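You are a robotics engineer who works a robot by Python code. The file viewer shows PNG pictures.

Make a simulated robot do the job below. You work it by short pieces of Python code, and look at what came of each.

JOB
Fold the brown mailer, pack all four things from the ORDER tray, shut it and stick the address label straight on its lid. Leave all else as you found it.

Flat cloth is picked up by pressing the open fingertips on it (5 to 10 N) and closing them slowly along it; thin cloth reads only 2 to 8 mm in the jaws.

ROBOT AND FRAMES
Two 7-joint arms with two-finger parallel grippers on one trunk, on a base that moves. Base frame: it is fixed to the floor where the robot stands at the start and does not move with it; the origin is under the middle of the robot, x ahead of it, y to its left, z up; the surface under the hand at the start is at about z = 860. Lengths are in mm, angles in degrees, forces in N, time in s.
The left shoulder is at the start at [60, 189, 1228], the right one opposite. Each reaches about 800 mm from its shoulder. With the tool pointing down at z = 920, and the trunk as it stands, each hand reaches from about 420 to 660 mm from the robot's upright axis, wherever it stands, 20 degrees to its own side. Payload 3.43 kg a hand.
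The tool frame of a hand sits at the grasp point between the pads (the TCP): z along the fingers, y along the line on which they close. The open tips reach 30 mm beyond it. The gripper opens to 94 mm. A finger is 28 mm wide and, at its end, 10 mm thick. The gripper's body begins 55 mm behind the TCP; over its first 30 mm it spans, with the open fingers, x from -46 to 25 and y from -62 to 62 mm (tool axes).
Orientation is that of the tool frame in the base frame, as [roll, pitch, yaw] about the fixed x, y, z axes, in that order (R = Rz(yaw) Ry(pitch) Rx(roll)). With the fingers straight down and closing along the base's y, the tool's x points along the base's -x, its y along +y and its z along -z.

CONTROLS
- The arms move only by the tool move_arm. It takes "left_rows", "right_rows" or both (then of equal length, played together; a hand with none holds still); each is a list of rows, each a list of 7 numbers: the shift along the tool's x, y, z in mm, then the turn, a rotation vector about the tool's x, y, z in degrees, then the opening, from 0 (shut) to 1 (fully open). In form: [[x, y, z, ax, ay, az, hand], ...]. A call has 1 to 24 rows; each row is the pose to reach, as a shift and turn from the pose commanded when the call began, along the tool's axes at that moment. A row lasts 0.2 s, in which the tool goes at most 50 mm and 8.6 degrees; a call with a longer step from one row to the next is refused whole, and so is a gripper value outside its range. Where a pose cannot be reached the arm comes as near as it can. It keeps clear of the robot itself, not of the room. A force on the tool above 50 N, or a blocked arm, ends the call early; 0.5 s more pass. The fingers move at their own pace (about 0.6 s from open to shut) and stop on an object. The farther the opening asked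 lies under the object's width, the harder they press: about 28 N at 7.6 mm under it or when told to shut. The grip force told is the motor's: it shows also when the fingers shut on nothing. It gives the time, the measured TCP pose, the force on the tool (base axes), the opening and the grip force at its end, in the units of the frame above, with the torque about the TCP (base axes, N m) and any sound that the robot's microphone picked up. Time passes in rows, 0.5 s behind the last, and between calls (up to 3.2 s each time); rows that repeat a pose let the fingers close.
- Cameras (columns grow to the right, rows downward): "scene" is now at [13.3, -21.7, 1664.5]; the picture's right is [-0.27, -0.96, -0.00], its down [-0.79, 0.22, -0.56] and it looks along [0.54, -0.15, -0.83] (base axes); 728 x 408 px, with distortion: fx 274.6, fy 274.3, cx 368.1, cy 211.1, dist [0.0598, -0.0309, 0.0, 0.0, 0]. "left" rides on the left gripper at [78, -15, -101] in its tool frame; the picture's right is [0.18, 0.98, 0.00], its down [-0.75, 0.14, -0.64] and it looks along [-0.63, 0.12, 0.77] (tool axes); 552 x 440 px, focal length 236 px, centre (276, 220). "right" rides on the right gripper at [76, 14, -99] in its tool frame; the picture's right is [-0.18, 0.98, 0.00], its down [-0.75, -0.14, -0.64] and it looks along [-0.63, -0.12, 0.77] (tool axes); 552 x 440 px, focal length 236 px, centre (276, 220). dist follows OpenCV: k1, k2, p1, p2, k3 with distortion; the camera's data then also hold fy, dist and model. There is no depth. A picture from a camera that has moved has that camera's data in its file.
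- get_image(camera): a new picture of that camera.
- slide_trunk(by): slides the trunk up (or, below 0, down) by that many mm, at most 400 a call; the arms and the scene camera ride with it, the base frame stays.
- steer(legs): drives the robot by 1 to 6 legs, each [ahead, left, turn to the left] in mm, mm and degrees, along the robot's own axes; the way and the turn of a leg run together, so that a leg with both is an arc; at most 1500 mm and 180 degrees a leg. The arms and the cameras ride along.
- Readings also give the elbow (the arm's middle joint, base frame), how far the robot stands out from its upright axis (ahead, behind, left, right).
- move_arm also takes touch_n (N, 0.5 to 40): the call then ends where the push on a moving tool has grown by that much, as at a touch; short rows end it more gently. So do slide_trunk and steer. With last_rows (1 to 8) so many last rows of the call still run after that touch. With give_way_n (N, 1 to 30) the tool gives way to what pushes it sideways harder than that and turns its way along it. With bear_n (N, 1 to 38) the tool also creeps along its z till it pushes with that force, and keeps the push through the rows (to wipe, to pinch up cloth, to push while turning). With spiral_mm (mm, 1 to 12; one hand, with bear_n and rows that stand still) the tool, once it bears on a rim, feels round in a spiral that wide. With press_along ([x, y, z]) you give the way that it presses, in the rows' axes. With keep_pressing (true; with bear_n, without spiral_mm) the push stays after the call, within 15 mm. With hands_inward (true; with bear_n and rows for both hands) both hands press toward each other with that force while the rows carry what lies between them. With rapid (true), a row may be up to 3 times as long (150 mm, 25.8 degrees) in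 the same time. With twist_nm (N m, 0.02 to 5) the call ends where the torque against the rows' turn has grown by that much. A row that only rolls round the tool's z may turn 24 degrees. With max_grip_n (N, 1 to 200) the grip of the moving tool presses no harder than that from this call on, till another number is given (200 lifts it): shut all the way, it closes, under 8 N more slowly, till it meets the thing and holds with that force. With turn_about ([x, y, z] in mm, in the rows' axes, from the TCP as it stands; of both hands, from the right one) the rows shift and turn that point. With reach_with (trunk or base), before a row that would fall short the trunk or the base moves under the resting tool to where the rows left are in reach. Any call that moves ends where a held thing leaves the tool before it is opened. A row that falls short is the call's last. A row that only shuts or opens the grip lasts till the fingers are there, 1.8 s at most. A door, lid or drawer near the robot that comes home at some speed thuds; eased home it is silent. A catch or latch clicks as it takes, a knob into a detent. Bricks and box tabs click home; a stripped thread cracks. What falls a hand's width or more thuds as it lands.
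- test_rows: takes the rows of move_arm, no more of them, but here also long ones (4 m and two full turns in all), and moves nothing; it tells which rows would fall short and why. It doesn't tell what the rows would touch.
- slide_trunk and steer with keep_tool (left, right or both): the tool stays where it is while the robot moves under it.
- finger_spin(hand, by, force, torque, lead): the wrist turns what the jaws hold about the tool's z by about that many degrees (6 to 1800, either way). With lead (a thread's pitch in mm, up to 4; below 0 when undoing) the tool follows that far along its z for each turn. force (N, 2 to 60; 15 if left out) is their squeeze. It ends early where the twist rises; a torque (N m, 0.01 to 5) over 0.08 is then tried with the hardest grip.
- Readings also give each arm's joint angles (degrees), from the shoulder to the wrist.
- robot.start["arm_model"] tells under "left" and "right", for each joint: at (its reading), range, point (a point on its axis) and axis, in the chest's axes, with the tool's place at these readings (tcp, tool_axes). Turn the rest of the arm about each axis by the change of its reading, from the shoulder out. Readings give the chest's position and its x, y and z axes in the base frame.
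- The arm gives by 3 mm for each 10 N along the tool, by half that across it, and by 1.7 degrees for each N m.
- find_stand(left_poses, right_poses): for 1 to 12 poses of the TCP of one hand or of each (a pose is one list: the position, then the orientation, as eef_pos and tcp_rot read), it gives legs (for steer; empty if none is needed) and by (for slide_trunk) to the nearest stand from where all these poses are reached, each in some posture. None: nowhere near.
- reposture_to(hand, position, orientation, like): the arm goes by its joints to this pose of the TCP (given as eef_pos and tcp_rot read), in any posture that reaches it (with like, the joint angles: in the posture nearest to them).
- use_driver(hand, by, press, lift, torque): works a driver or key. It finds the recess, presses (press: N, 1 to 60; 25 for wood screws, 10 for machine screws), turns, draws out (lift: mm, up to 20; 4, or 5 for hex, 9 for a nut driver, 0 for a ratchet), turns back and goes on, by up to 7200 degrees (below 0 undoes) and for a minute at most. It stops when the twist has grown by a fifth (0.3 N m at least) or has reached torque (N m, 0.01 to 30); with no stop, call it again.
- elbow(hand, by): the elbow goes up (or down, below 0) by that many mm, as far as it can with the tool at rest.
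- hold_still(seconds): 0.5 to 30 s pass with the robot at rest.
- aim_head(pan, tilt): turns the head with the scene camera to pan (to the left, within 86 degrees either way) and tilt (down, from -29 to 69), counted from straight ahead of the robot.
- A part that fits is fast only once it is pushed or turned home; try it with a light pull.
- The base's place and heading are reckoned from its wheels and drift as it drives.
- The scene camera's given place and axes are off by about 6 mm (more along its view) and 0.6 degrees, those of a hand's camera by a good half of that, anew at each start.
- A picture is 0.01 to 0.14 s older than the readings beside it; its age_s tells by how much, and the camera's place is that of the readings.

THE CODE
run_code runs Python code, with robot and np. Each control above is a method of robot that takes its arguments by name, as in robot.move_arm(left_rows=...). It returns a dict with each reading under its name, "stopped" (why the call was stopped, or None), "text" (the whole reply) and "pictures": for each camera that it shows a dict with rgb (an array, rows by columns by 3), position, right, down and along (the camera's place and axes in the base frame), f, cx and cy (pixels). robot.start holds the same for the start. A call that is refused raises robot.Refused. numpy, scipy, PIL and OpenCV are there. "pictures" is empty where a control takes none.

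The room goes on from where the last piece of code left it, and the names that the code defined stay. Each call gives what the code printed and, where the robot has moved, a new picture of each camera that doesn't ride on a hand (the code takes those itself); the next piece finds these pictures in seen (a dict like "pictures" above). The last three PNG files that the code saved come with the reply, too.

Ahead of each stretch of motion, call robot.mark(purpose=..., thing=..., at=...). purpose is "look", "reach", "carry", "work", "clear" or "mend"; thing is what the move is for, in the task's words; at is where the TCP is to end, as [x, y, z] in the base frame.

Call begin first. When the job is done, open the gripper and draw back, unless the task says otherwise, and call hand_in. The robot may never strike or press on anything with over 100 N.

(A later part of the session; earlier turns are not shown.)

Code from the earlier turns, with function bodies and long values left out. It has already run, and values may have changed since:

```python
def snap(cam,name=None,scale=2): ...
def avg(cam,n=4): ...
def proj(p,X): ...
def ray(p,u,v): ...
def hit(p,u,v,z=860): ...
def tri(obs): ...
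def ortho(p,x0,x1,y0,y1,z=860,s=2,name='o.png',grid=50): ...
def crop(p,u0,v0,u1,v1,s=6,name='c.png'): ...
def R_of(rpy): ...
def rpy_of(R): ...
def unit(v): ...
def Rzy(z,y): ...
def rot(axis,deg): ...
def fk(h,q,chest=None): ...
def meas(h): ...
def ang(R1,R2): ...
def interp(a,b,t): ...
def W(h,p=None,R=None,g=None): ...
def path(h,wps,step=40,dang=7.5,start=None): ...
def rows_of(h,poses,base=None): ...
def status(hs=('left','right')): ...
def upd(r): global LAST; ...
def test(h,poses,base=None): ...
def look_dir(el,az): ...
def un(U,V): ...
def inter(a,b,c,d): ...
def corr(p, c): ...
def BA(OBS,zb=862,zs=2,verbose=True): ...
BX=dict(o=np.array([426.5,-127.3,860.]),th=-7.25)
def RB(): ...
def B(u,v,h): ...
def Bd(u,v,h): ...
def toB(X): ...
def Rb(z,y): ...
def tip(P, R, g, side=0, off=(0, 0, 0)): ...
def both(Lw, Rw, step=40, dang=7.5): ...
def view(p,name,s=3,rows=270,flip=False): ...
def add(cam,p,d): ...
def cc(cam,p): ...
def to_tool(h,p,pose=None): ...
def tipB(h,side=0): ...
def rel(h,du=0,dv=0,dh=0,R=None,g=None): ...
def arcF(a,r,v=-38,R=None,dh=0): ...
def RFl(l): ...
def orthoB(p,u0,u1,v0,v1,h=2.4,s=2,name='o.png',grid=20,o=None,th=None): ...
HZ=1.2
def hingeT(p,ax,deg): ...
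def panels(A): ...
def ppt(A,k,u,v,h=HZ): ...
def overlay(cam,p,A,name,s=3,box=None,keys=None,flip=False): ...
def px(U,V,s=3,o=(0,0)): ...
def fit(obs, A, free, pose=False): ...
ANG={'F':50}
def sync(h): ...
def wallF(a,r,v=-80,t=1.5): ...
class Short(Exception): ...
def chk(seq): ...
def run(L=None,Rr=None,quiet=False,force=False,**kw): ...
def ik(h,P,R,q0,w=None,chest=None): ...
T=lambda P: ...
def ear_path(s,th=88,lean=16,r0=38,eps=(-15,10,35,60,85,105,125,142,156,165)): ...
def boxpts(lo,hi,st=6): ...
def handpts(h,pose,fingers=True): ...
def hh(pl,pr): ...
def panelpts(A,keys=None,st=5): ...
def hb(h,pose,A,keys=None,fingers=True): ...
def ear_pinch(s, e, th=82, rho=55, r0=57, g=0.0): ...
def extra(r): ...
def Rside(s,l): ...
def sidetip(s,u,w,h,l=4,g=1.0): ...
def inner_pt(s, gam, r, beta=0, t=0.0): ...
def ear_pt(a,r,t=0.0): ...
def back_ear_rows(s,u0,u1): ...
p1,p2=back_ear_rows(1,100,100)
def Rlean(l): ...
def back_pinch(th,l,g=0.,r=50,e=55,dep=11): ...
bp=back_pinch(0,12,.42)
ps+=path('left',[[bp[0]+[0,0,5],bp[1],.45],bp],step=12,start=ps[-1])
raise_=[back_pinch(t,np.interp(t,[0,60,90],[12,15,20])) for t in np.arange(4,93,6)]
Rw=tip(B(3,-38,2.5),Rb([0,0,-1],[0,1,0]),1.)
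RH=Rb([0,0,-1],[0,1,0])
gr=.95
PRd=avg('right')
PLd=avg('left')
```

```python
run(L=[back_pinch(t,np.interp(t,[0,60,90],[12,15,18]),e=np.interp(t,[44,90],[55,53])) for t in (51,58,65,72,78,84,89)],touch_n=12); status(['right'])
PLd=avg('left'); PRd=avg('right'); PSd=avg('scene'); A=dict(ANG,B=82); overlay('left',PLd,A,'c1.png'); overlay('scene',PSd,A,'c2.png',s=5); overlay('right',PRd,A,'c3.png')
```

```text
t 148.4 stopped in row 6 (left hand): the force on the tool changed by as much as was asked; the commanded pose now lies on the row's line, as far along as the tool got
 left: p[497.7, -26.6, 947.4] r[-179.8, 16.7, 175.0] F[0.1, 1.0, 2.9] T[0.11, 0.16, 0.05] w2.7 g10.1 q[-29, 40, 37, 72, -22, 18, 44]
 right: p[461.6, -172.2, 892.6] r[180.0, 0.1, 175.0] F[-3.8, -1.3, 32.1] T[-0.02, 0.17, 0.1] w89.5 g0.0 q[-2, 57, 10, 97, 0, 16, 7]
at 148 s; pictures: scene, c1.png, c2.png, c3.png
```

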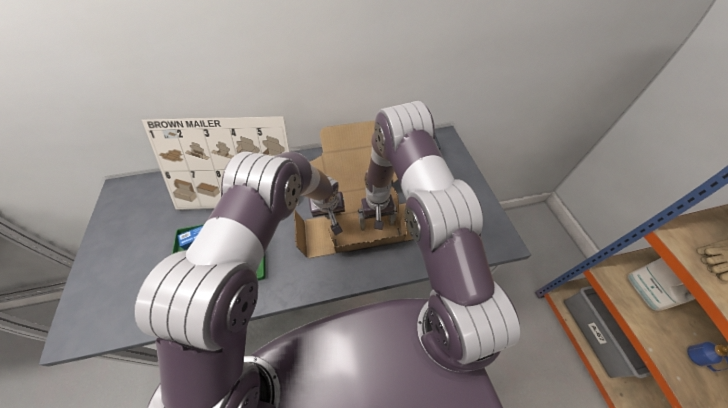

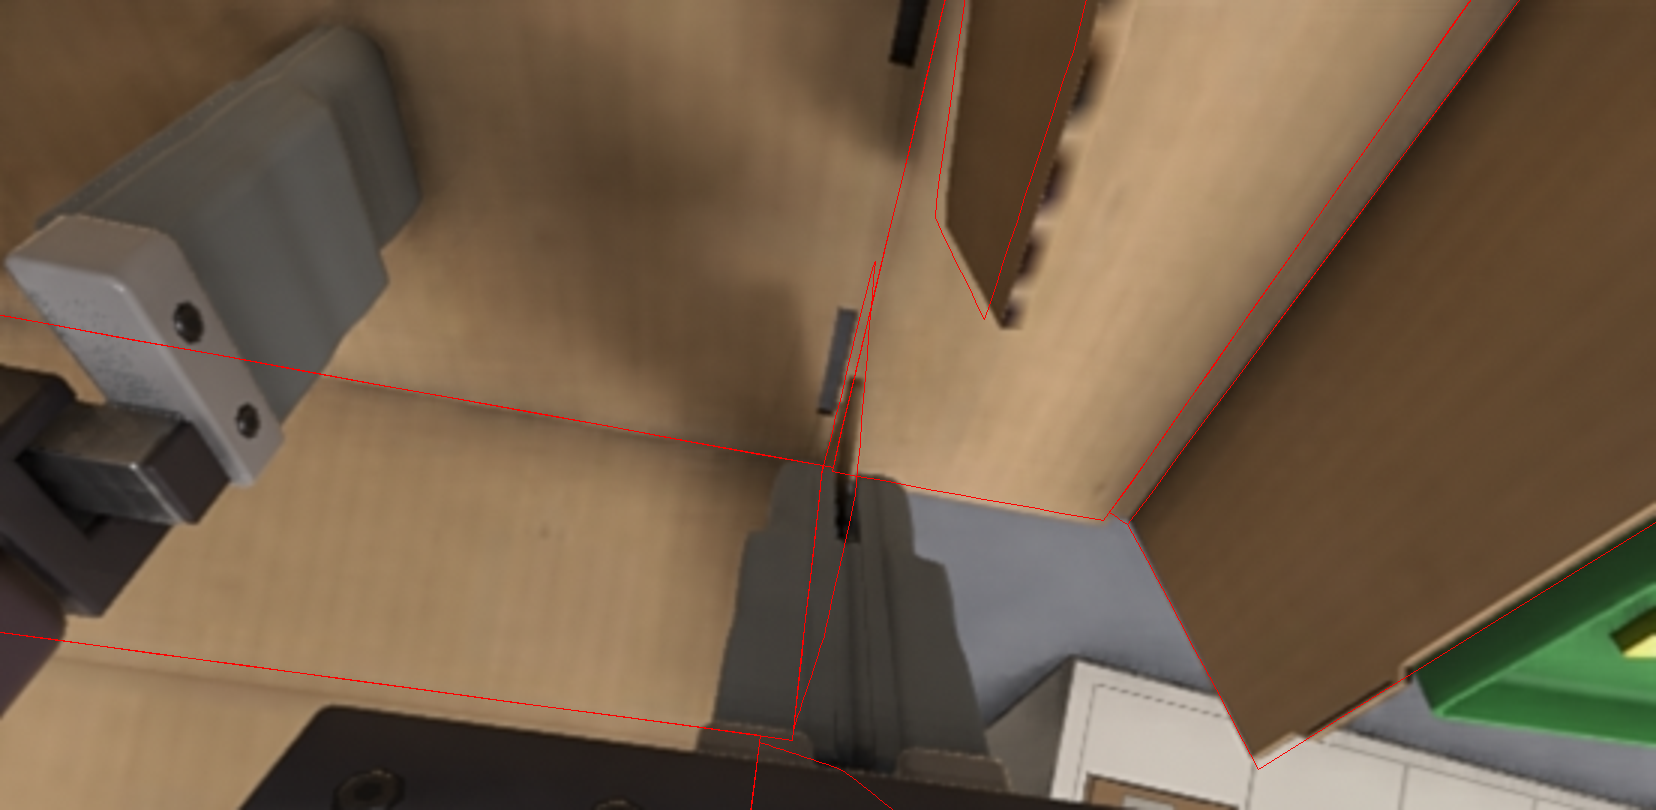

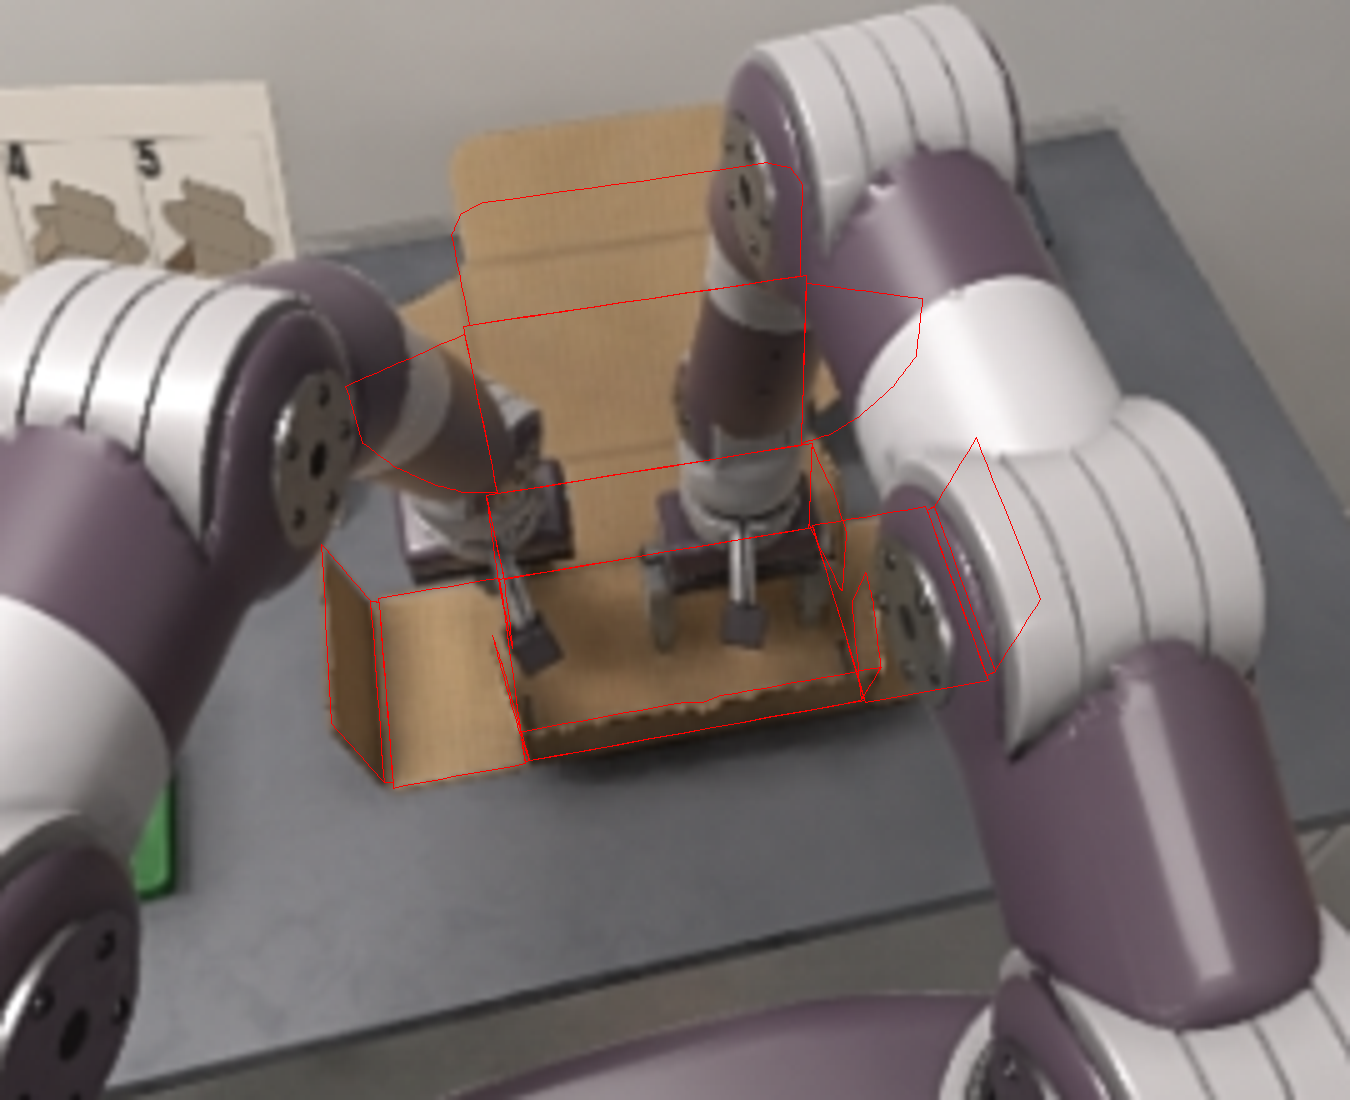

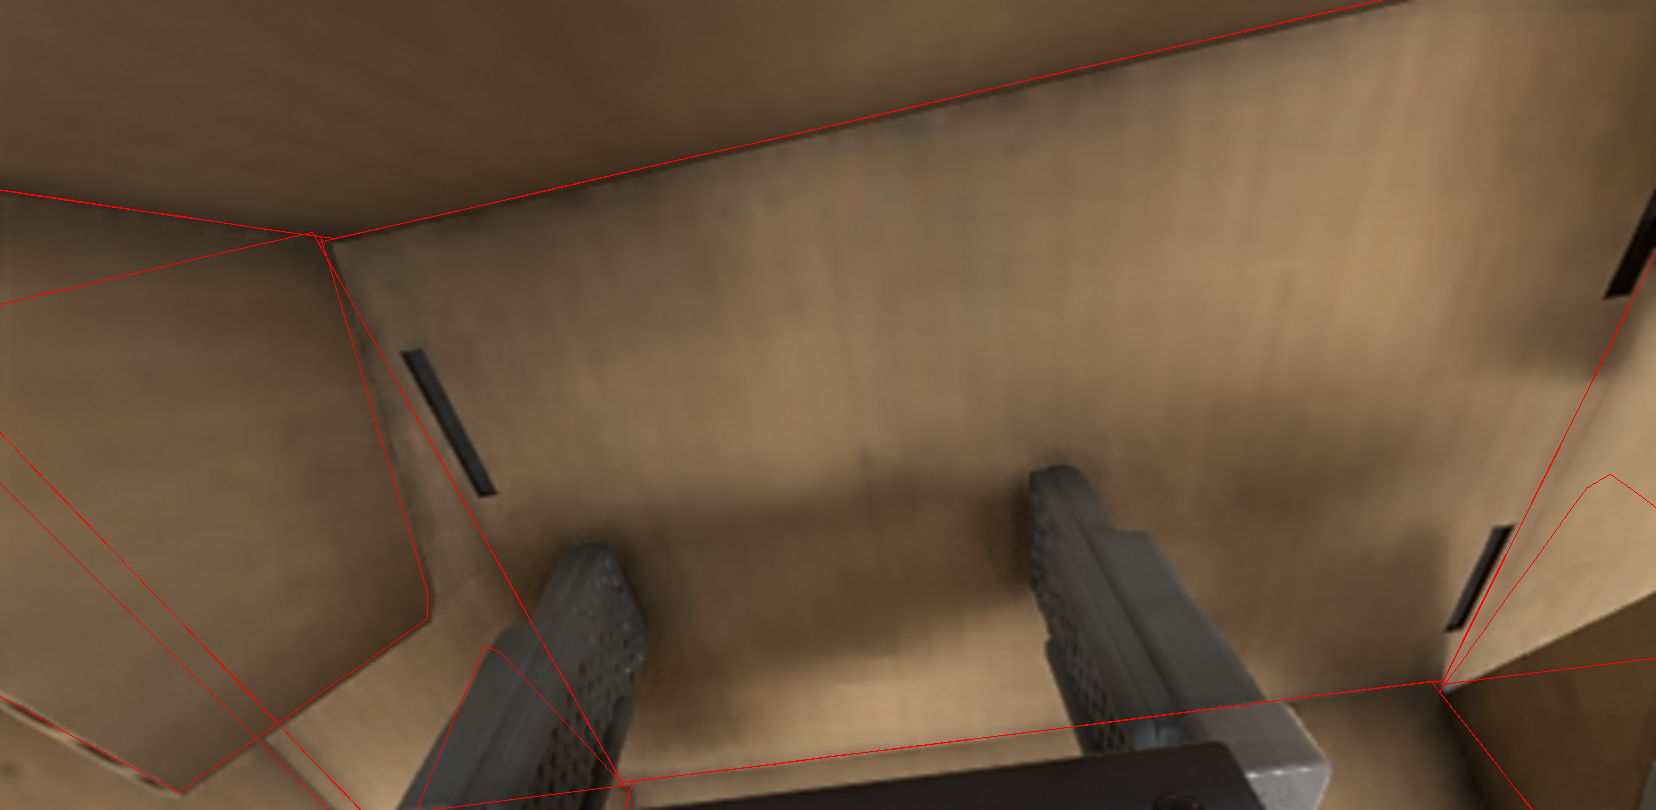

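```python
ANG.update(B=58,lid=-3); o=(230,100)
fit([('left',PLd,'eBL',(76.8,176.8),px(856,378)),('scene',PSd,'lid',(293,100),px(466,264,5,o)),('scene',PSd,'tuck',(367,91),px(460,141,5,o))],ANG,['B','lid'])
def ear_frame(th):
    P,R=meas('left'); t=np.radians(th); out=[]
    for x,z in[(14,30),(-14,30),(-14,0),(14,0)]:
        q=toB(P+R@np.array([x,0,z]))-[71,0,HZ]; out.append((round(q[0]*np.cos(t)+q[2]*np.sin(t)),round(-q[0]*np.sin(t)+q[2]*np.cos(t))))
    return out
print(ear_frame(ANG['B']))
overlay('left',PLd,ANG,'c1.png'); overlay('right',PRd,ANG,'c3.png')
```

```text
{'B': 60.0, 'lid': 1.0} pose [ 459.3 -131.7  860. ] -5.25 res [ 1.3  0.2 -1.2  0.2 -1.6 -0. ]
[(23, 68), (43, 48), (64, 70), (43, 89)]
at 148 s; pictures: c1.png, c3.png
```

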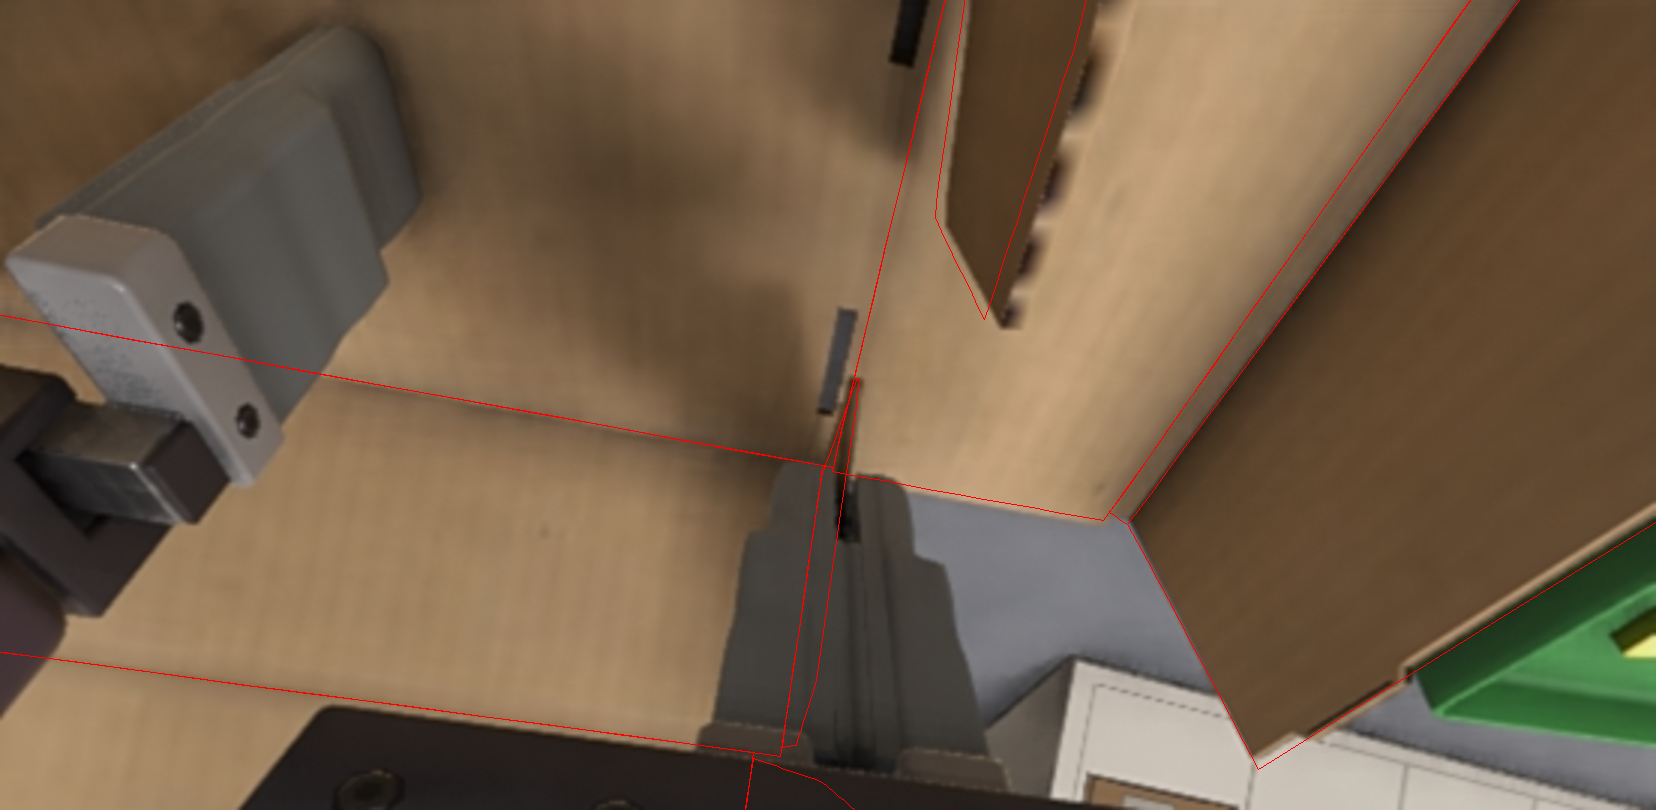

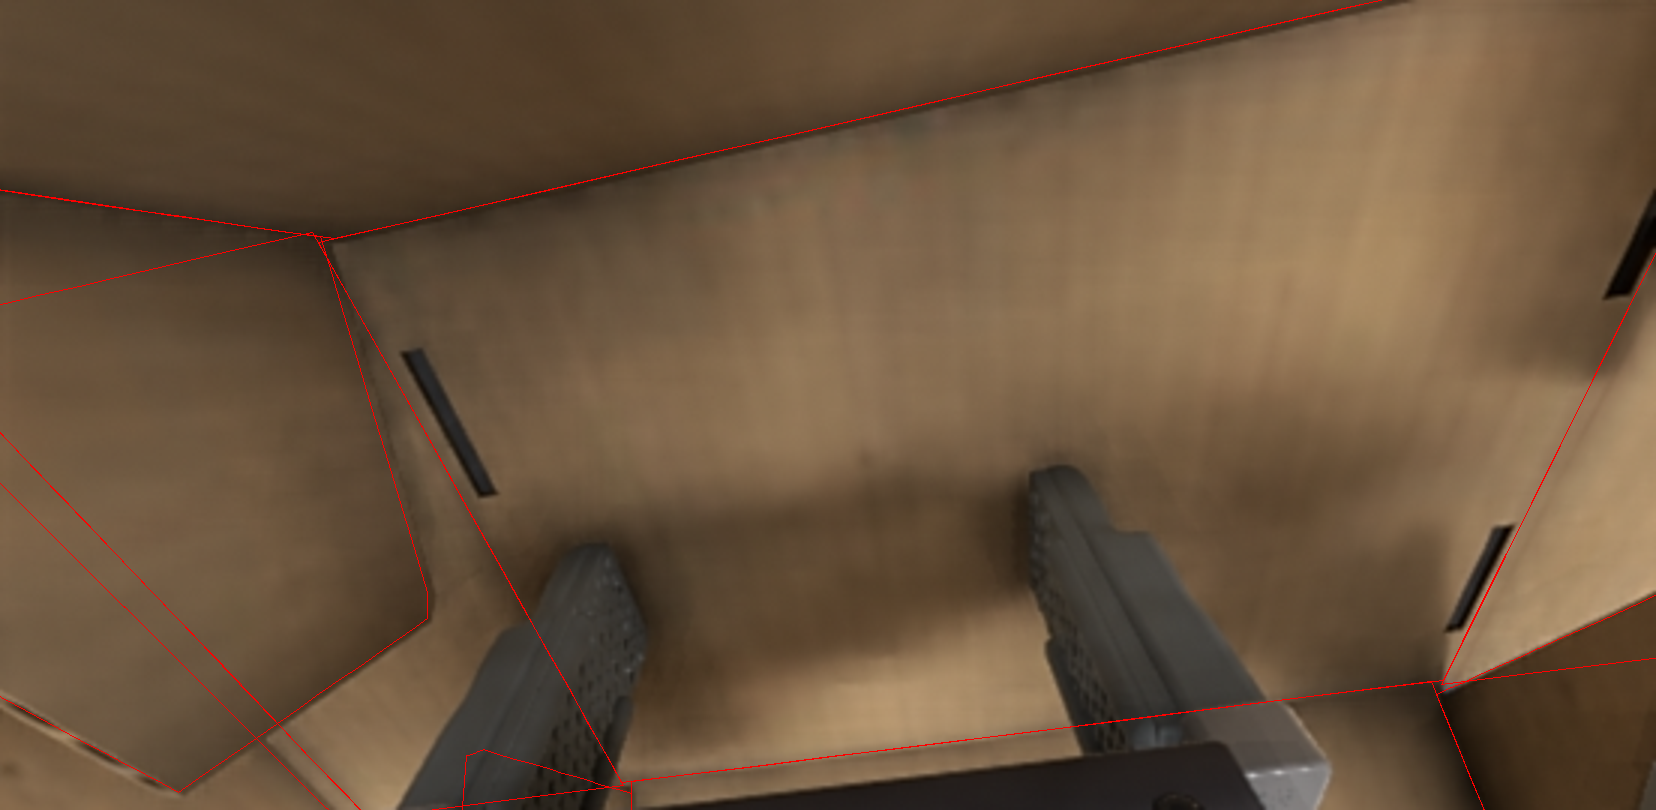

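```python
def bpin(th,l,r,e,off=(-4.3,0,-8.5)):
    t=np.radians(th); P=B(71+r*np.cos(t)-e*np.sin(t),109.5,HZ+r*np.sin(t)+e*np.cos(t))
    return tip(P,Rlean(l),0,0,off=off)
print(toB(bpin(60,16.7,42,61)[0]),toB(meas('left')[0]))
run(L=[W('left')]*2,max_grip_n=200,quiet=True)
run(L=[bpin(t,np.interp(t,[60,88],[17,22]),42,np.interp(t,[60,88],[61,59])) for t in (63,68,73,78,82,85,87)]); status(['right'])
PLd=avg('left'); PRd=avg('right'); PSd=avg('scene'); A=dict(ANG,B=84); overlay('left',PLd,A,'c1.png'); overlay('scene',PSd,A,'c2.png',s=5); overlay('right',PRd,A,'c3.png')
```

```text
[ 28.87556246 109.5         87.43060036] [ 28.64152855 108.15153919  87.4       ]
  left off by [ 1.8 -1.8  6.8] mm, 1.9 deg
 left: p[473.1, -24.8, 931.4] r[-180.0, 23.7, 174.9] F[-3.8, 2.7, 18.6] T[0.08, -0.77, 0.13] w2.5 g28.1 q[-32, 26, 64, 60, -50, 13, 74]
 right: p[461.5, -172.2, 892.6] r[-179.9, 0.3, 174.9] F[-0.3, -2.7, 31.1] T[-0.06, 0.18, 0.1] w89.5 g0.0 q[-2, 57, 10, 97, 0, 16, 7]
at 151 s; pictures: scene, c1.png, c2.png, c3.png
```

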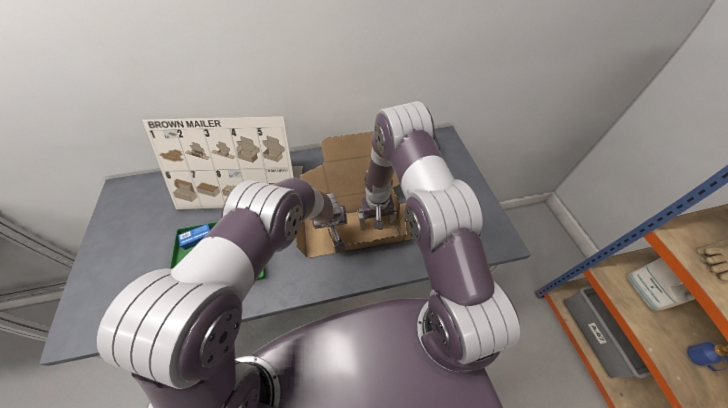

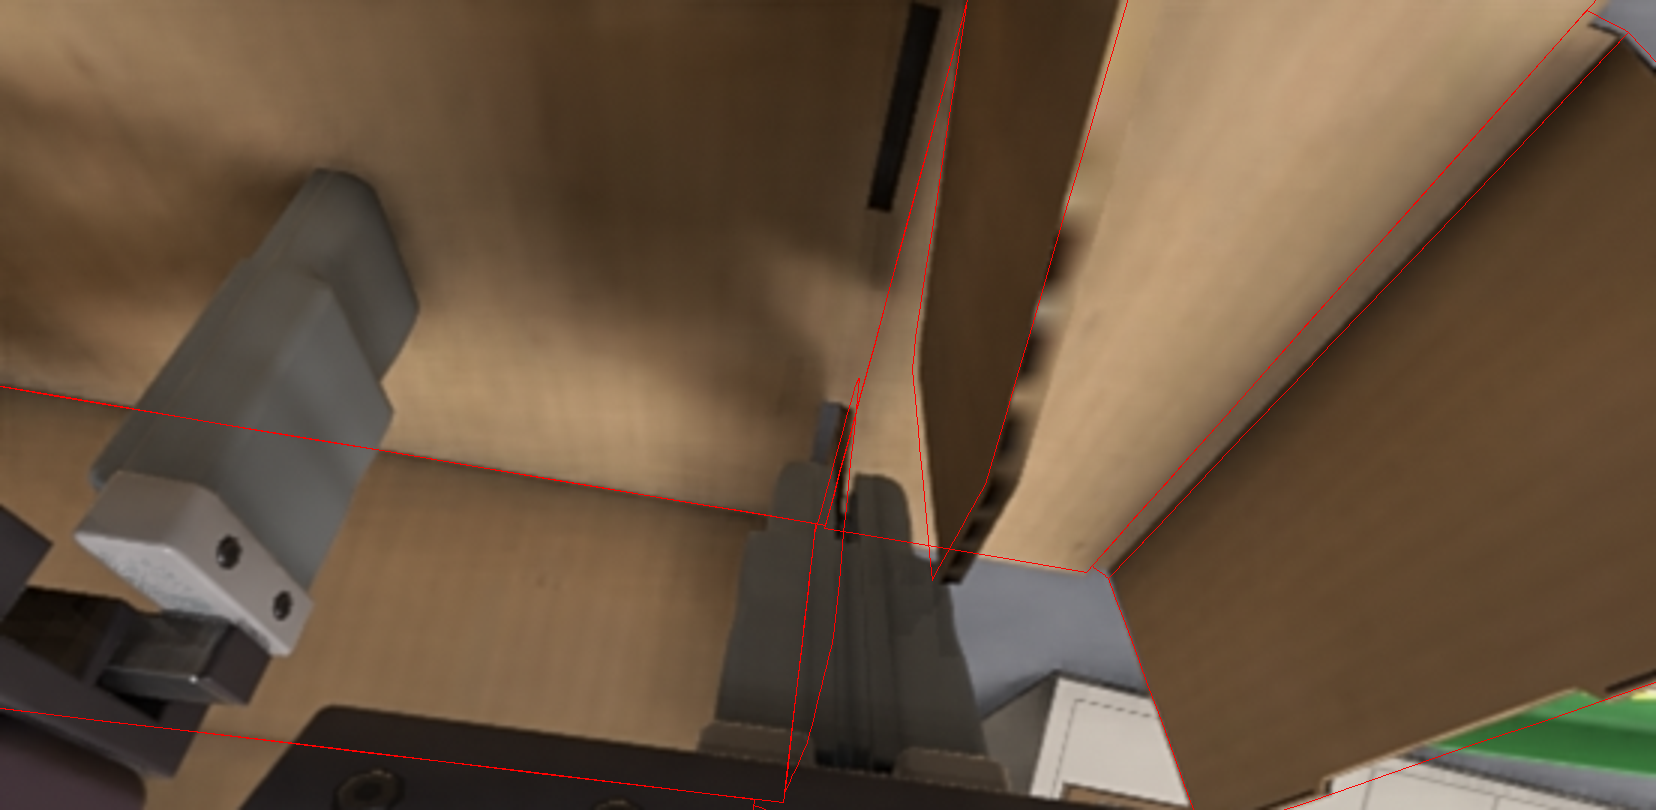

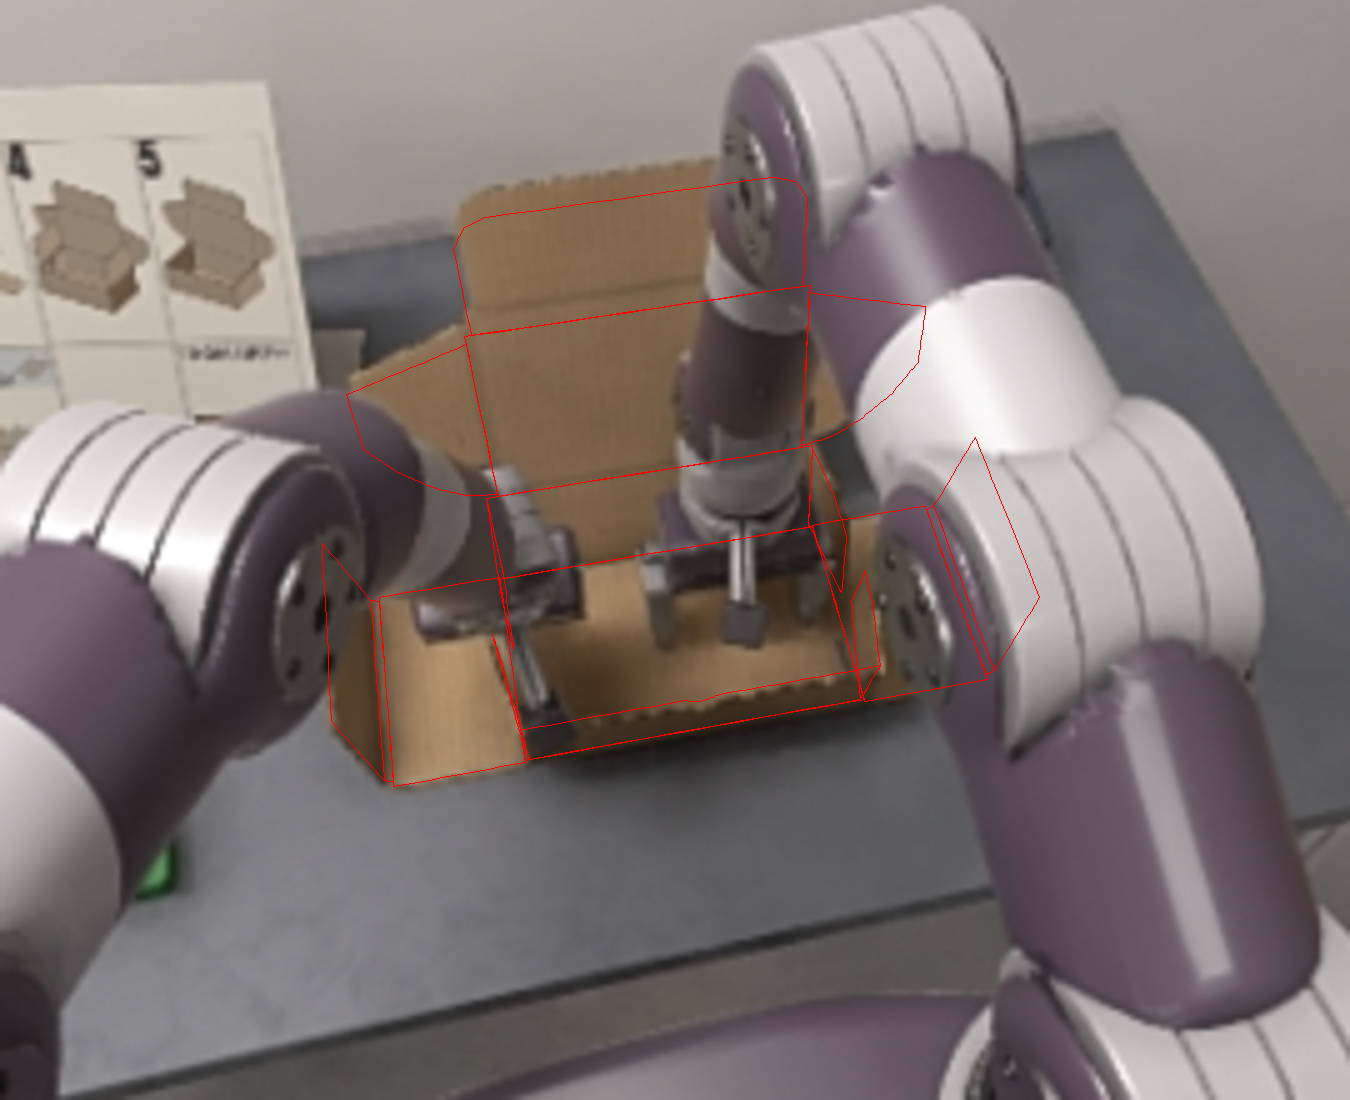

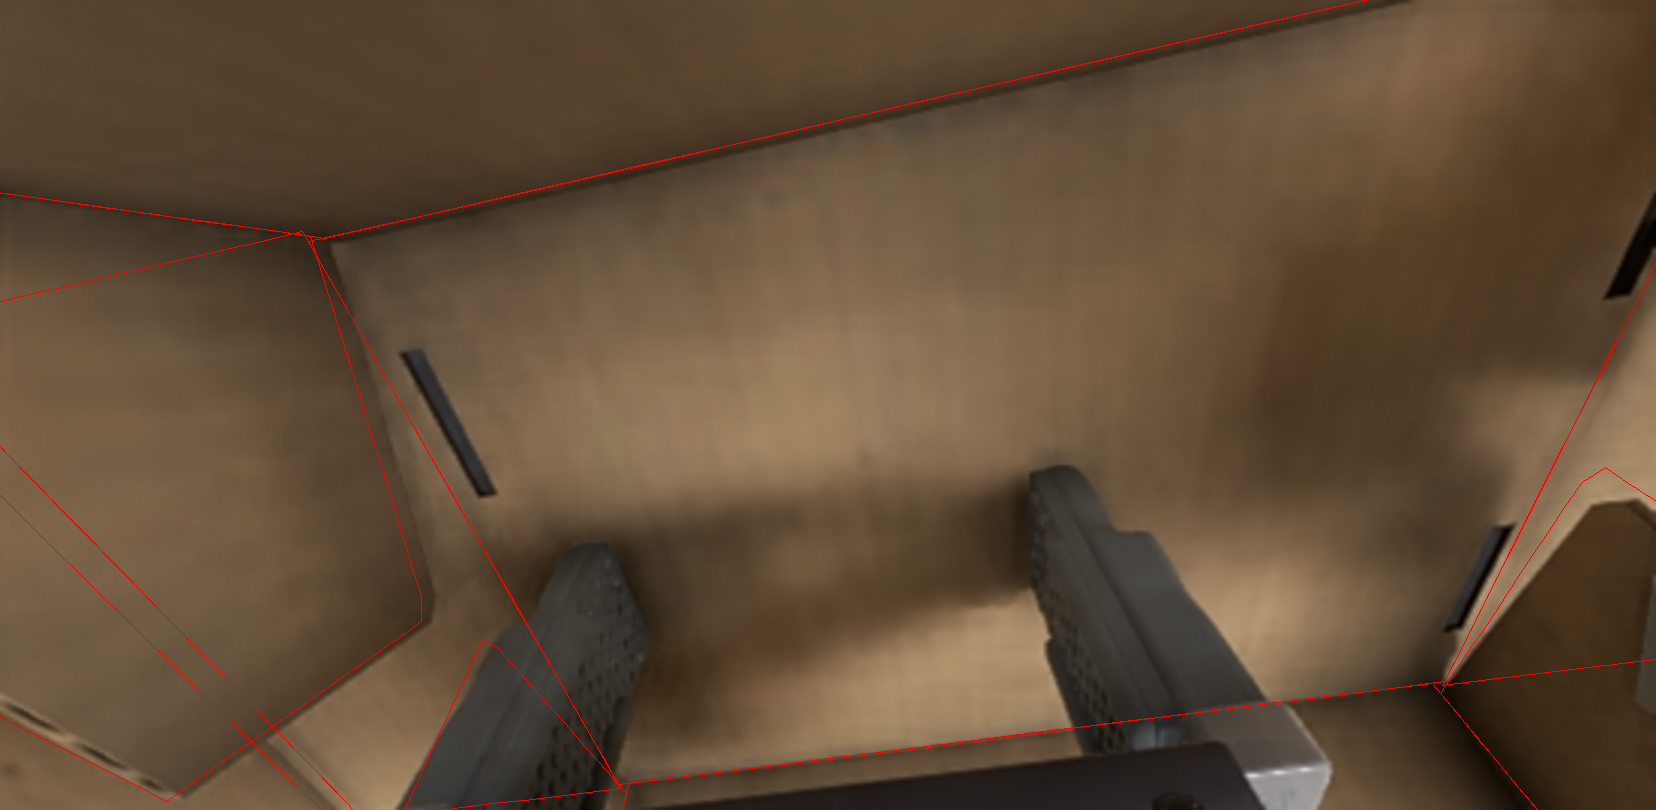

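```python
def fitB(PR,pt,PS,pts):
    return fit([('right',PR,'eBL',(76.8,176.8),px(*pt)),('scene',PS,'lid',(293,100),px(*pts[0],5,o)),('scene',PS,'tuck',(367,91),px(*pts[1],5,o))],ANG,['B','lid'])
fitB(PRd,(1638,500),PSd,[(468,311),(466,200)]); print(ear_frame(ANG['B']))
run(L=[bpin(t,np.interp(t,[87,96],[22,21]),42,58) for t in (90,93,95.5)]); status(['right'])
PLd=avg('left'); PRd=avg('right'); PSd=avg('scene'); A=dict(ANG,B=87); overlay('left',PLd,A,'c1.png'); overlay('scene',PSd,A,'c2.png',s=5); overlay('right',PRd,A,'c3.png')
```

```text
{'B': 76.6, 'lid': 3.7} pose [ 459.3 -131.7  860. ] -5.25 res [ 0.2 -0.2 -0.6  0.4 -1.4 -0. ]
[(20, 75), (37, 52), (61, 70), (44, 93)]
  left off by [-0.6 -1.3  9.6] mm, 1.6 deg
 left: p[466.1, -23.6, 925.6] r[179.9, 22.7, 174.7] F[-13.0, 2.7, 23.7] T[0.07, -0.69, 0.1] w2.8 g27.4 q[-32, 27, 64, 60, -50, 13, 74]
 right: p[461.4, -172.2, 892.7] r[180.0, 0.6, 174.8] F[1.6, -3.4, 32.1] T[-0.04, 0.21, 0.18] w89.5 g0.1 q[-2, 58, 10, 96, 0, 16, 8]
at 152 s; pictures: scene, c1.png, c2.png, c3.png
```

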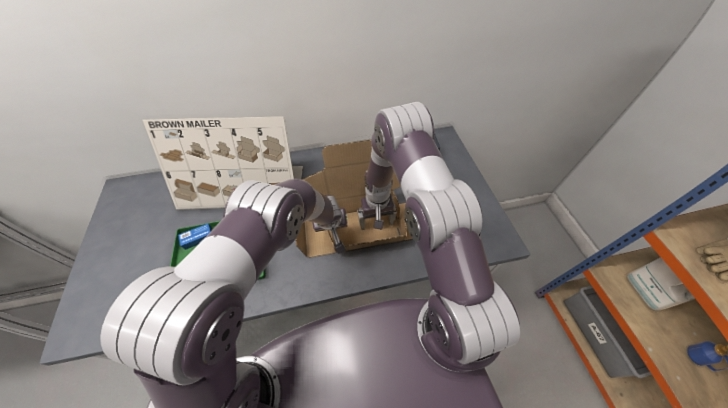

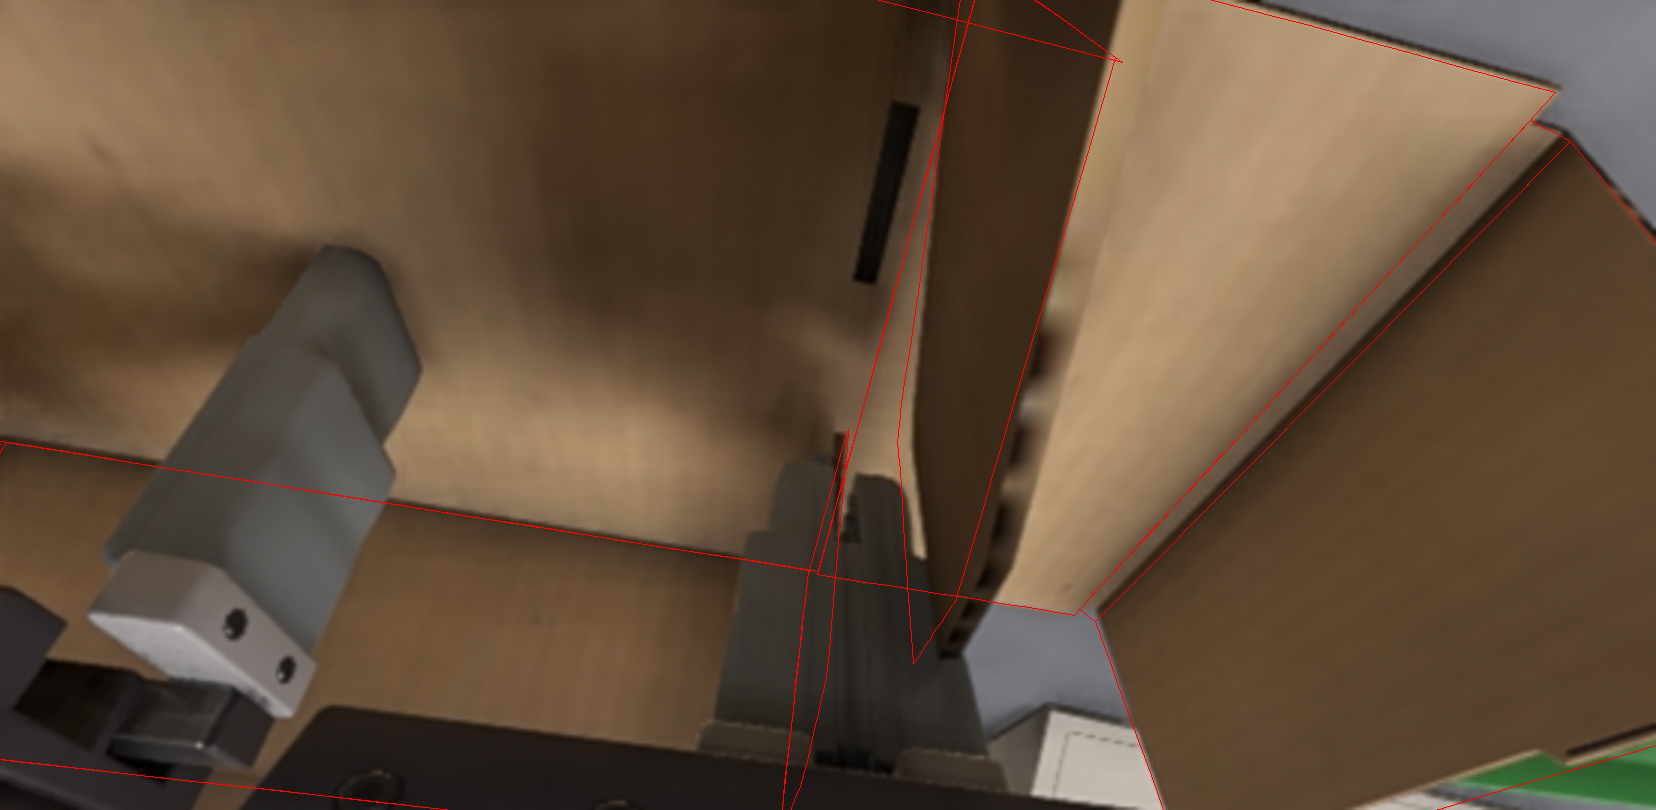

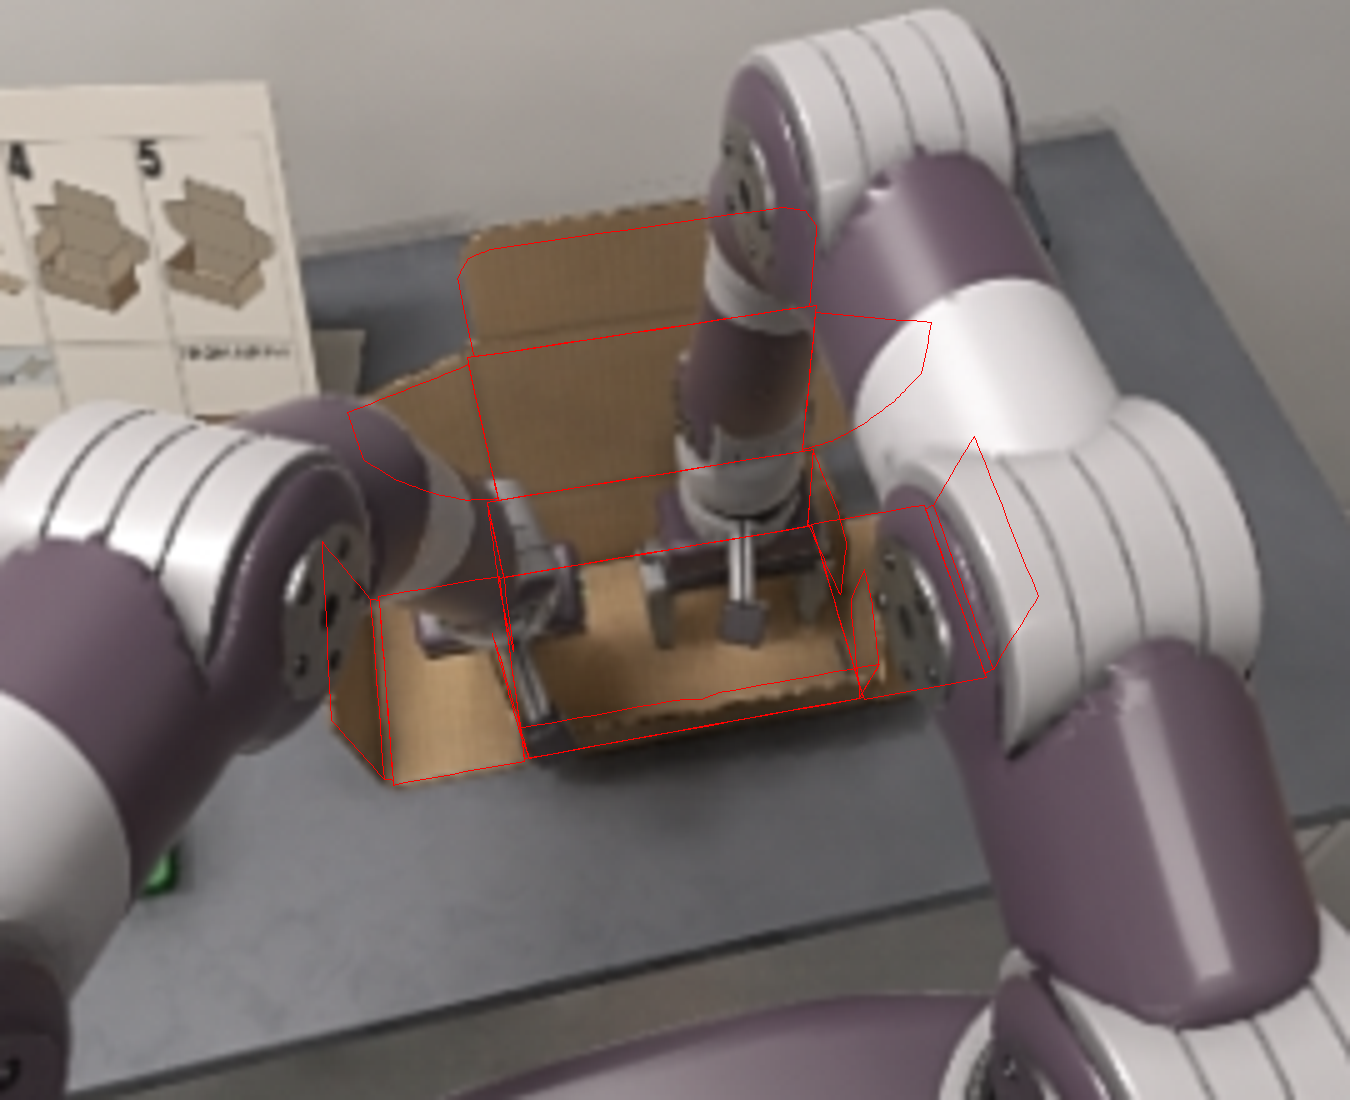

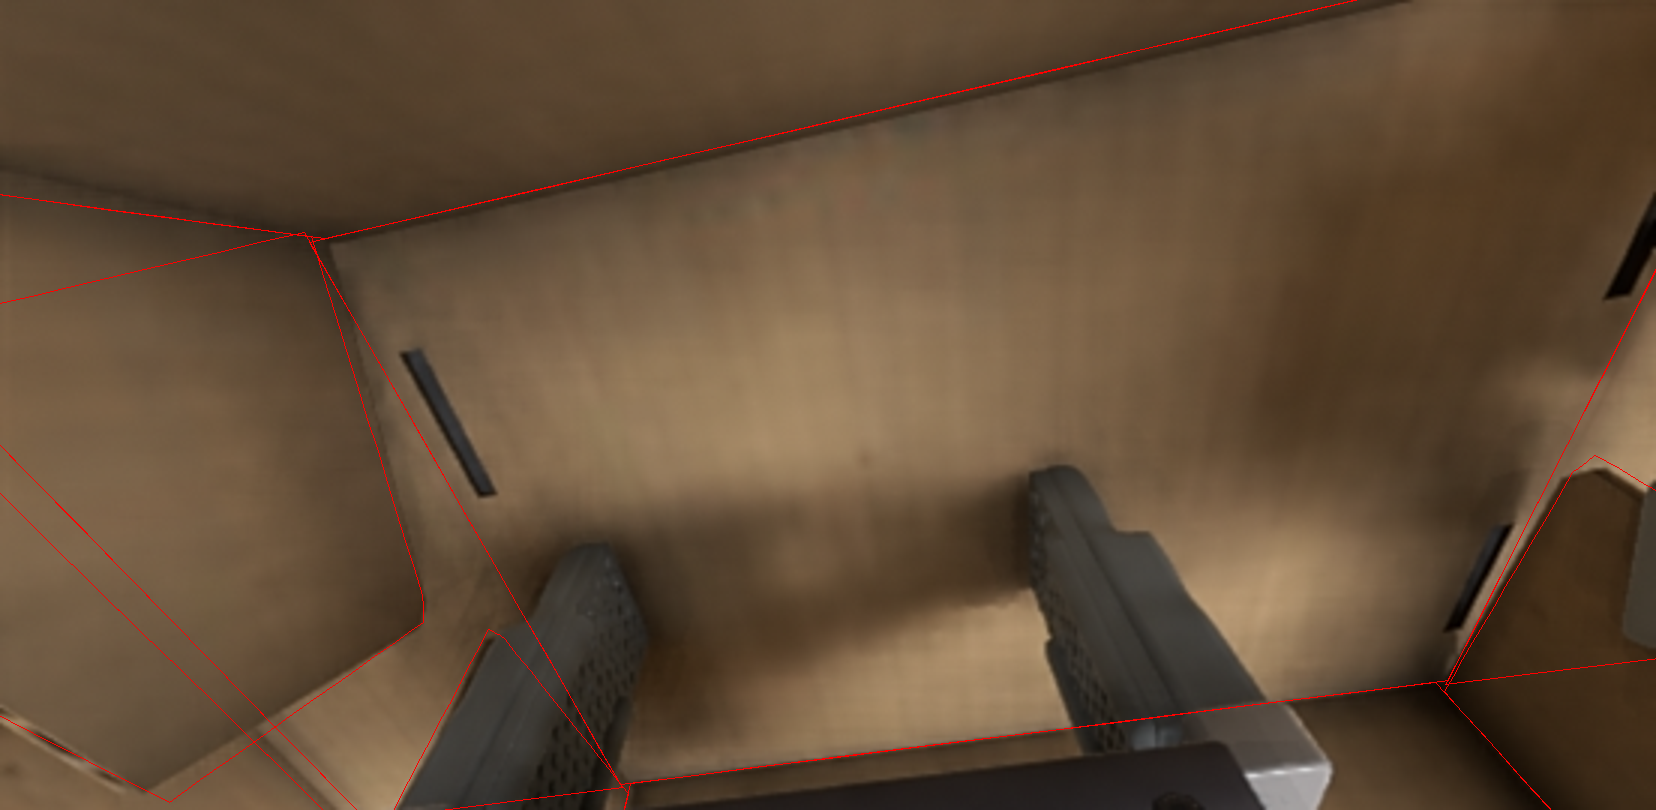

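```python
run(L=[rel('left',-4,-0.5,1.5),rel('left',-7,-1,3)])
PRd=avg('right'); PSd=avg('scene')
ANG.update(B=86,lid=0,F=74,eFL=81,eFR=82)
robot.mark(purpose='reach',thing='brown mailer: tops of the two right ears, to hold front and back wall upright',at=B(-13,-114,115).tolist())
run(Rr=[rel('right',0,0,12),rel('right',0,0,24),rel('right',0,0,60)],quiet=True); sync('right'); status()
def Rear(l): return Rb([np.sin(np.radians(l)),0,-np.cos(np.radians(l))],[-1,0,0])   # fingers along u, camera to the right
hi=tip(B(-14,-114,112),Rear(-3),1.)
w1=tip(B(-2,-50,108),Rb([0,0,-1],[-.25,1,0]),.9)
mid=interp(w1,hi,.5); mid[0]=mid[0]+Bd(-12,-10,6)
ps=path('right',[w1,mid,hi],step=30,dang=8.3)
print(len(ps),chk({'right':ps}),[round(hb('right',p,ANG,['F','eFR','eBR','lid','dR','B','tuck'])) for p in ps],[round(hh(meas('left')+(0,),p)) for p in ps])
```

```text
left off by [ 4.8 -0.4  4.3] mm, 1.5 deg
 left: p[464.5, -23.6, 923.3] r[179.9, 22.5, 174.8] F[1.6, 1.0, 9.2] T[0.05, -0.55, 0.09] w2.5 g27.8 q[-32, 26, 66, 60, -50, 13, 75]
  right off by [ -2.4   0.2 -14.7] mm, 0.3 deg
 left: p[464.7, -23.8, 923.1] r[179.9, 22.3, 174.8] F[-3.5, 1.3, 12.8] T[0.05, -0.58, 0.13] w2.5 g27.8 q[-32, 26, 66, 60, -50, 13, 75]
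 right: p[459.4, -172.0, 938.0] r[180.0, -0.1, 174.8] F[-0.3, -0.1, 0.7] T[-0.03, -0.01, -0.02] w89.7 g0.1 q[-2, 50, 9, 101, 0, 20, 8]
13 every row is in reach [18, 20, 27, 24, 21, 20, 21, 22, 20, 20, 21, 23, 26] [16, 19, 26, 30, 32, 38, 48, 59, 67, 76, 87, 98, 108]
at 154 s; pictures: scene
```

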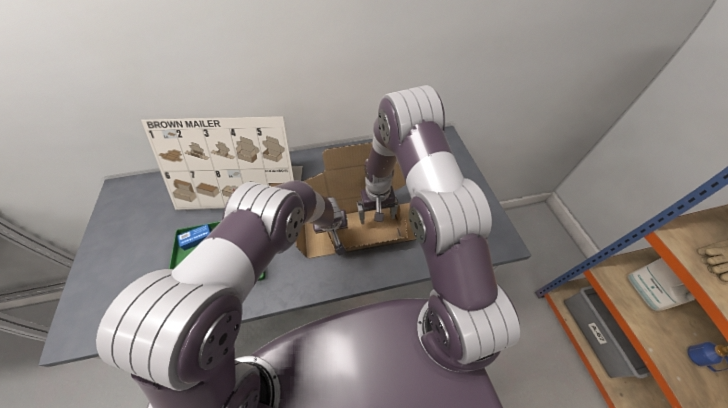

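```python
run(Rr=ps)
PLd=avg('left'); PRd=avg('right'); PSd=avg('scene'); overlay('left',PLd,ANG,'c1.png'); overlay('scene',PSd,ANG,'c2.png',s=5); overlay('right',PRd,ANG,'c3.png')
```

```text
right: p[439.6, -243.9, 1000.7] r[176.9, 0.0, -95.3] F[0.4, -0.6, 0.2] T[0.01, 0.02, 0.02] w91.6 g0.1 q[8, 40, 9, 106, 0, 29, -93]
at 157 s; pictures: scene, c1.png, c2.png, c3.png
```

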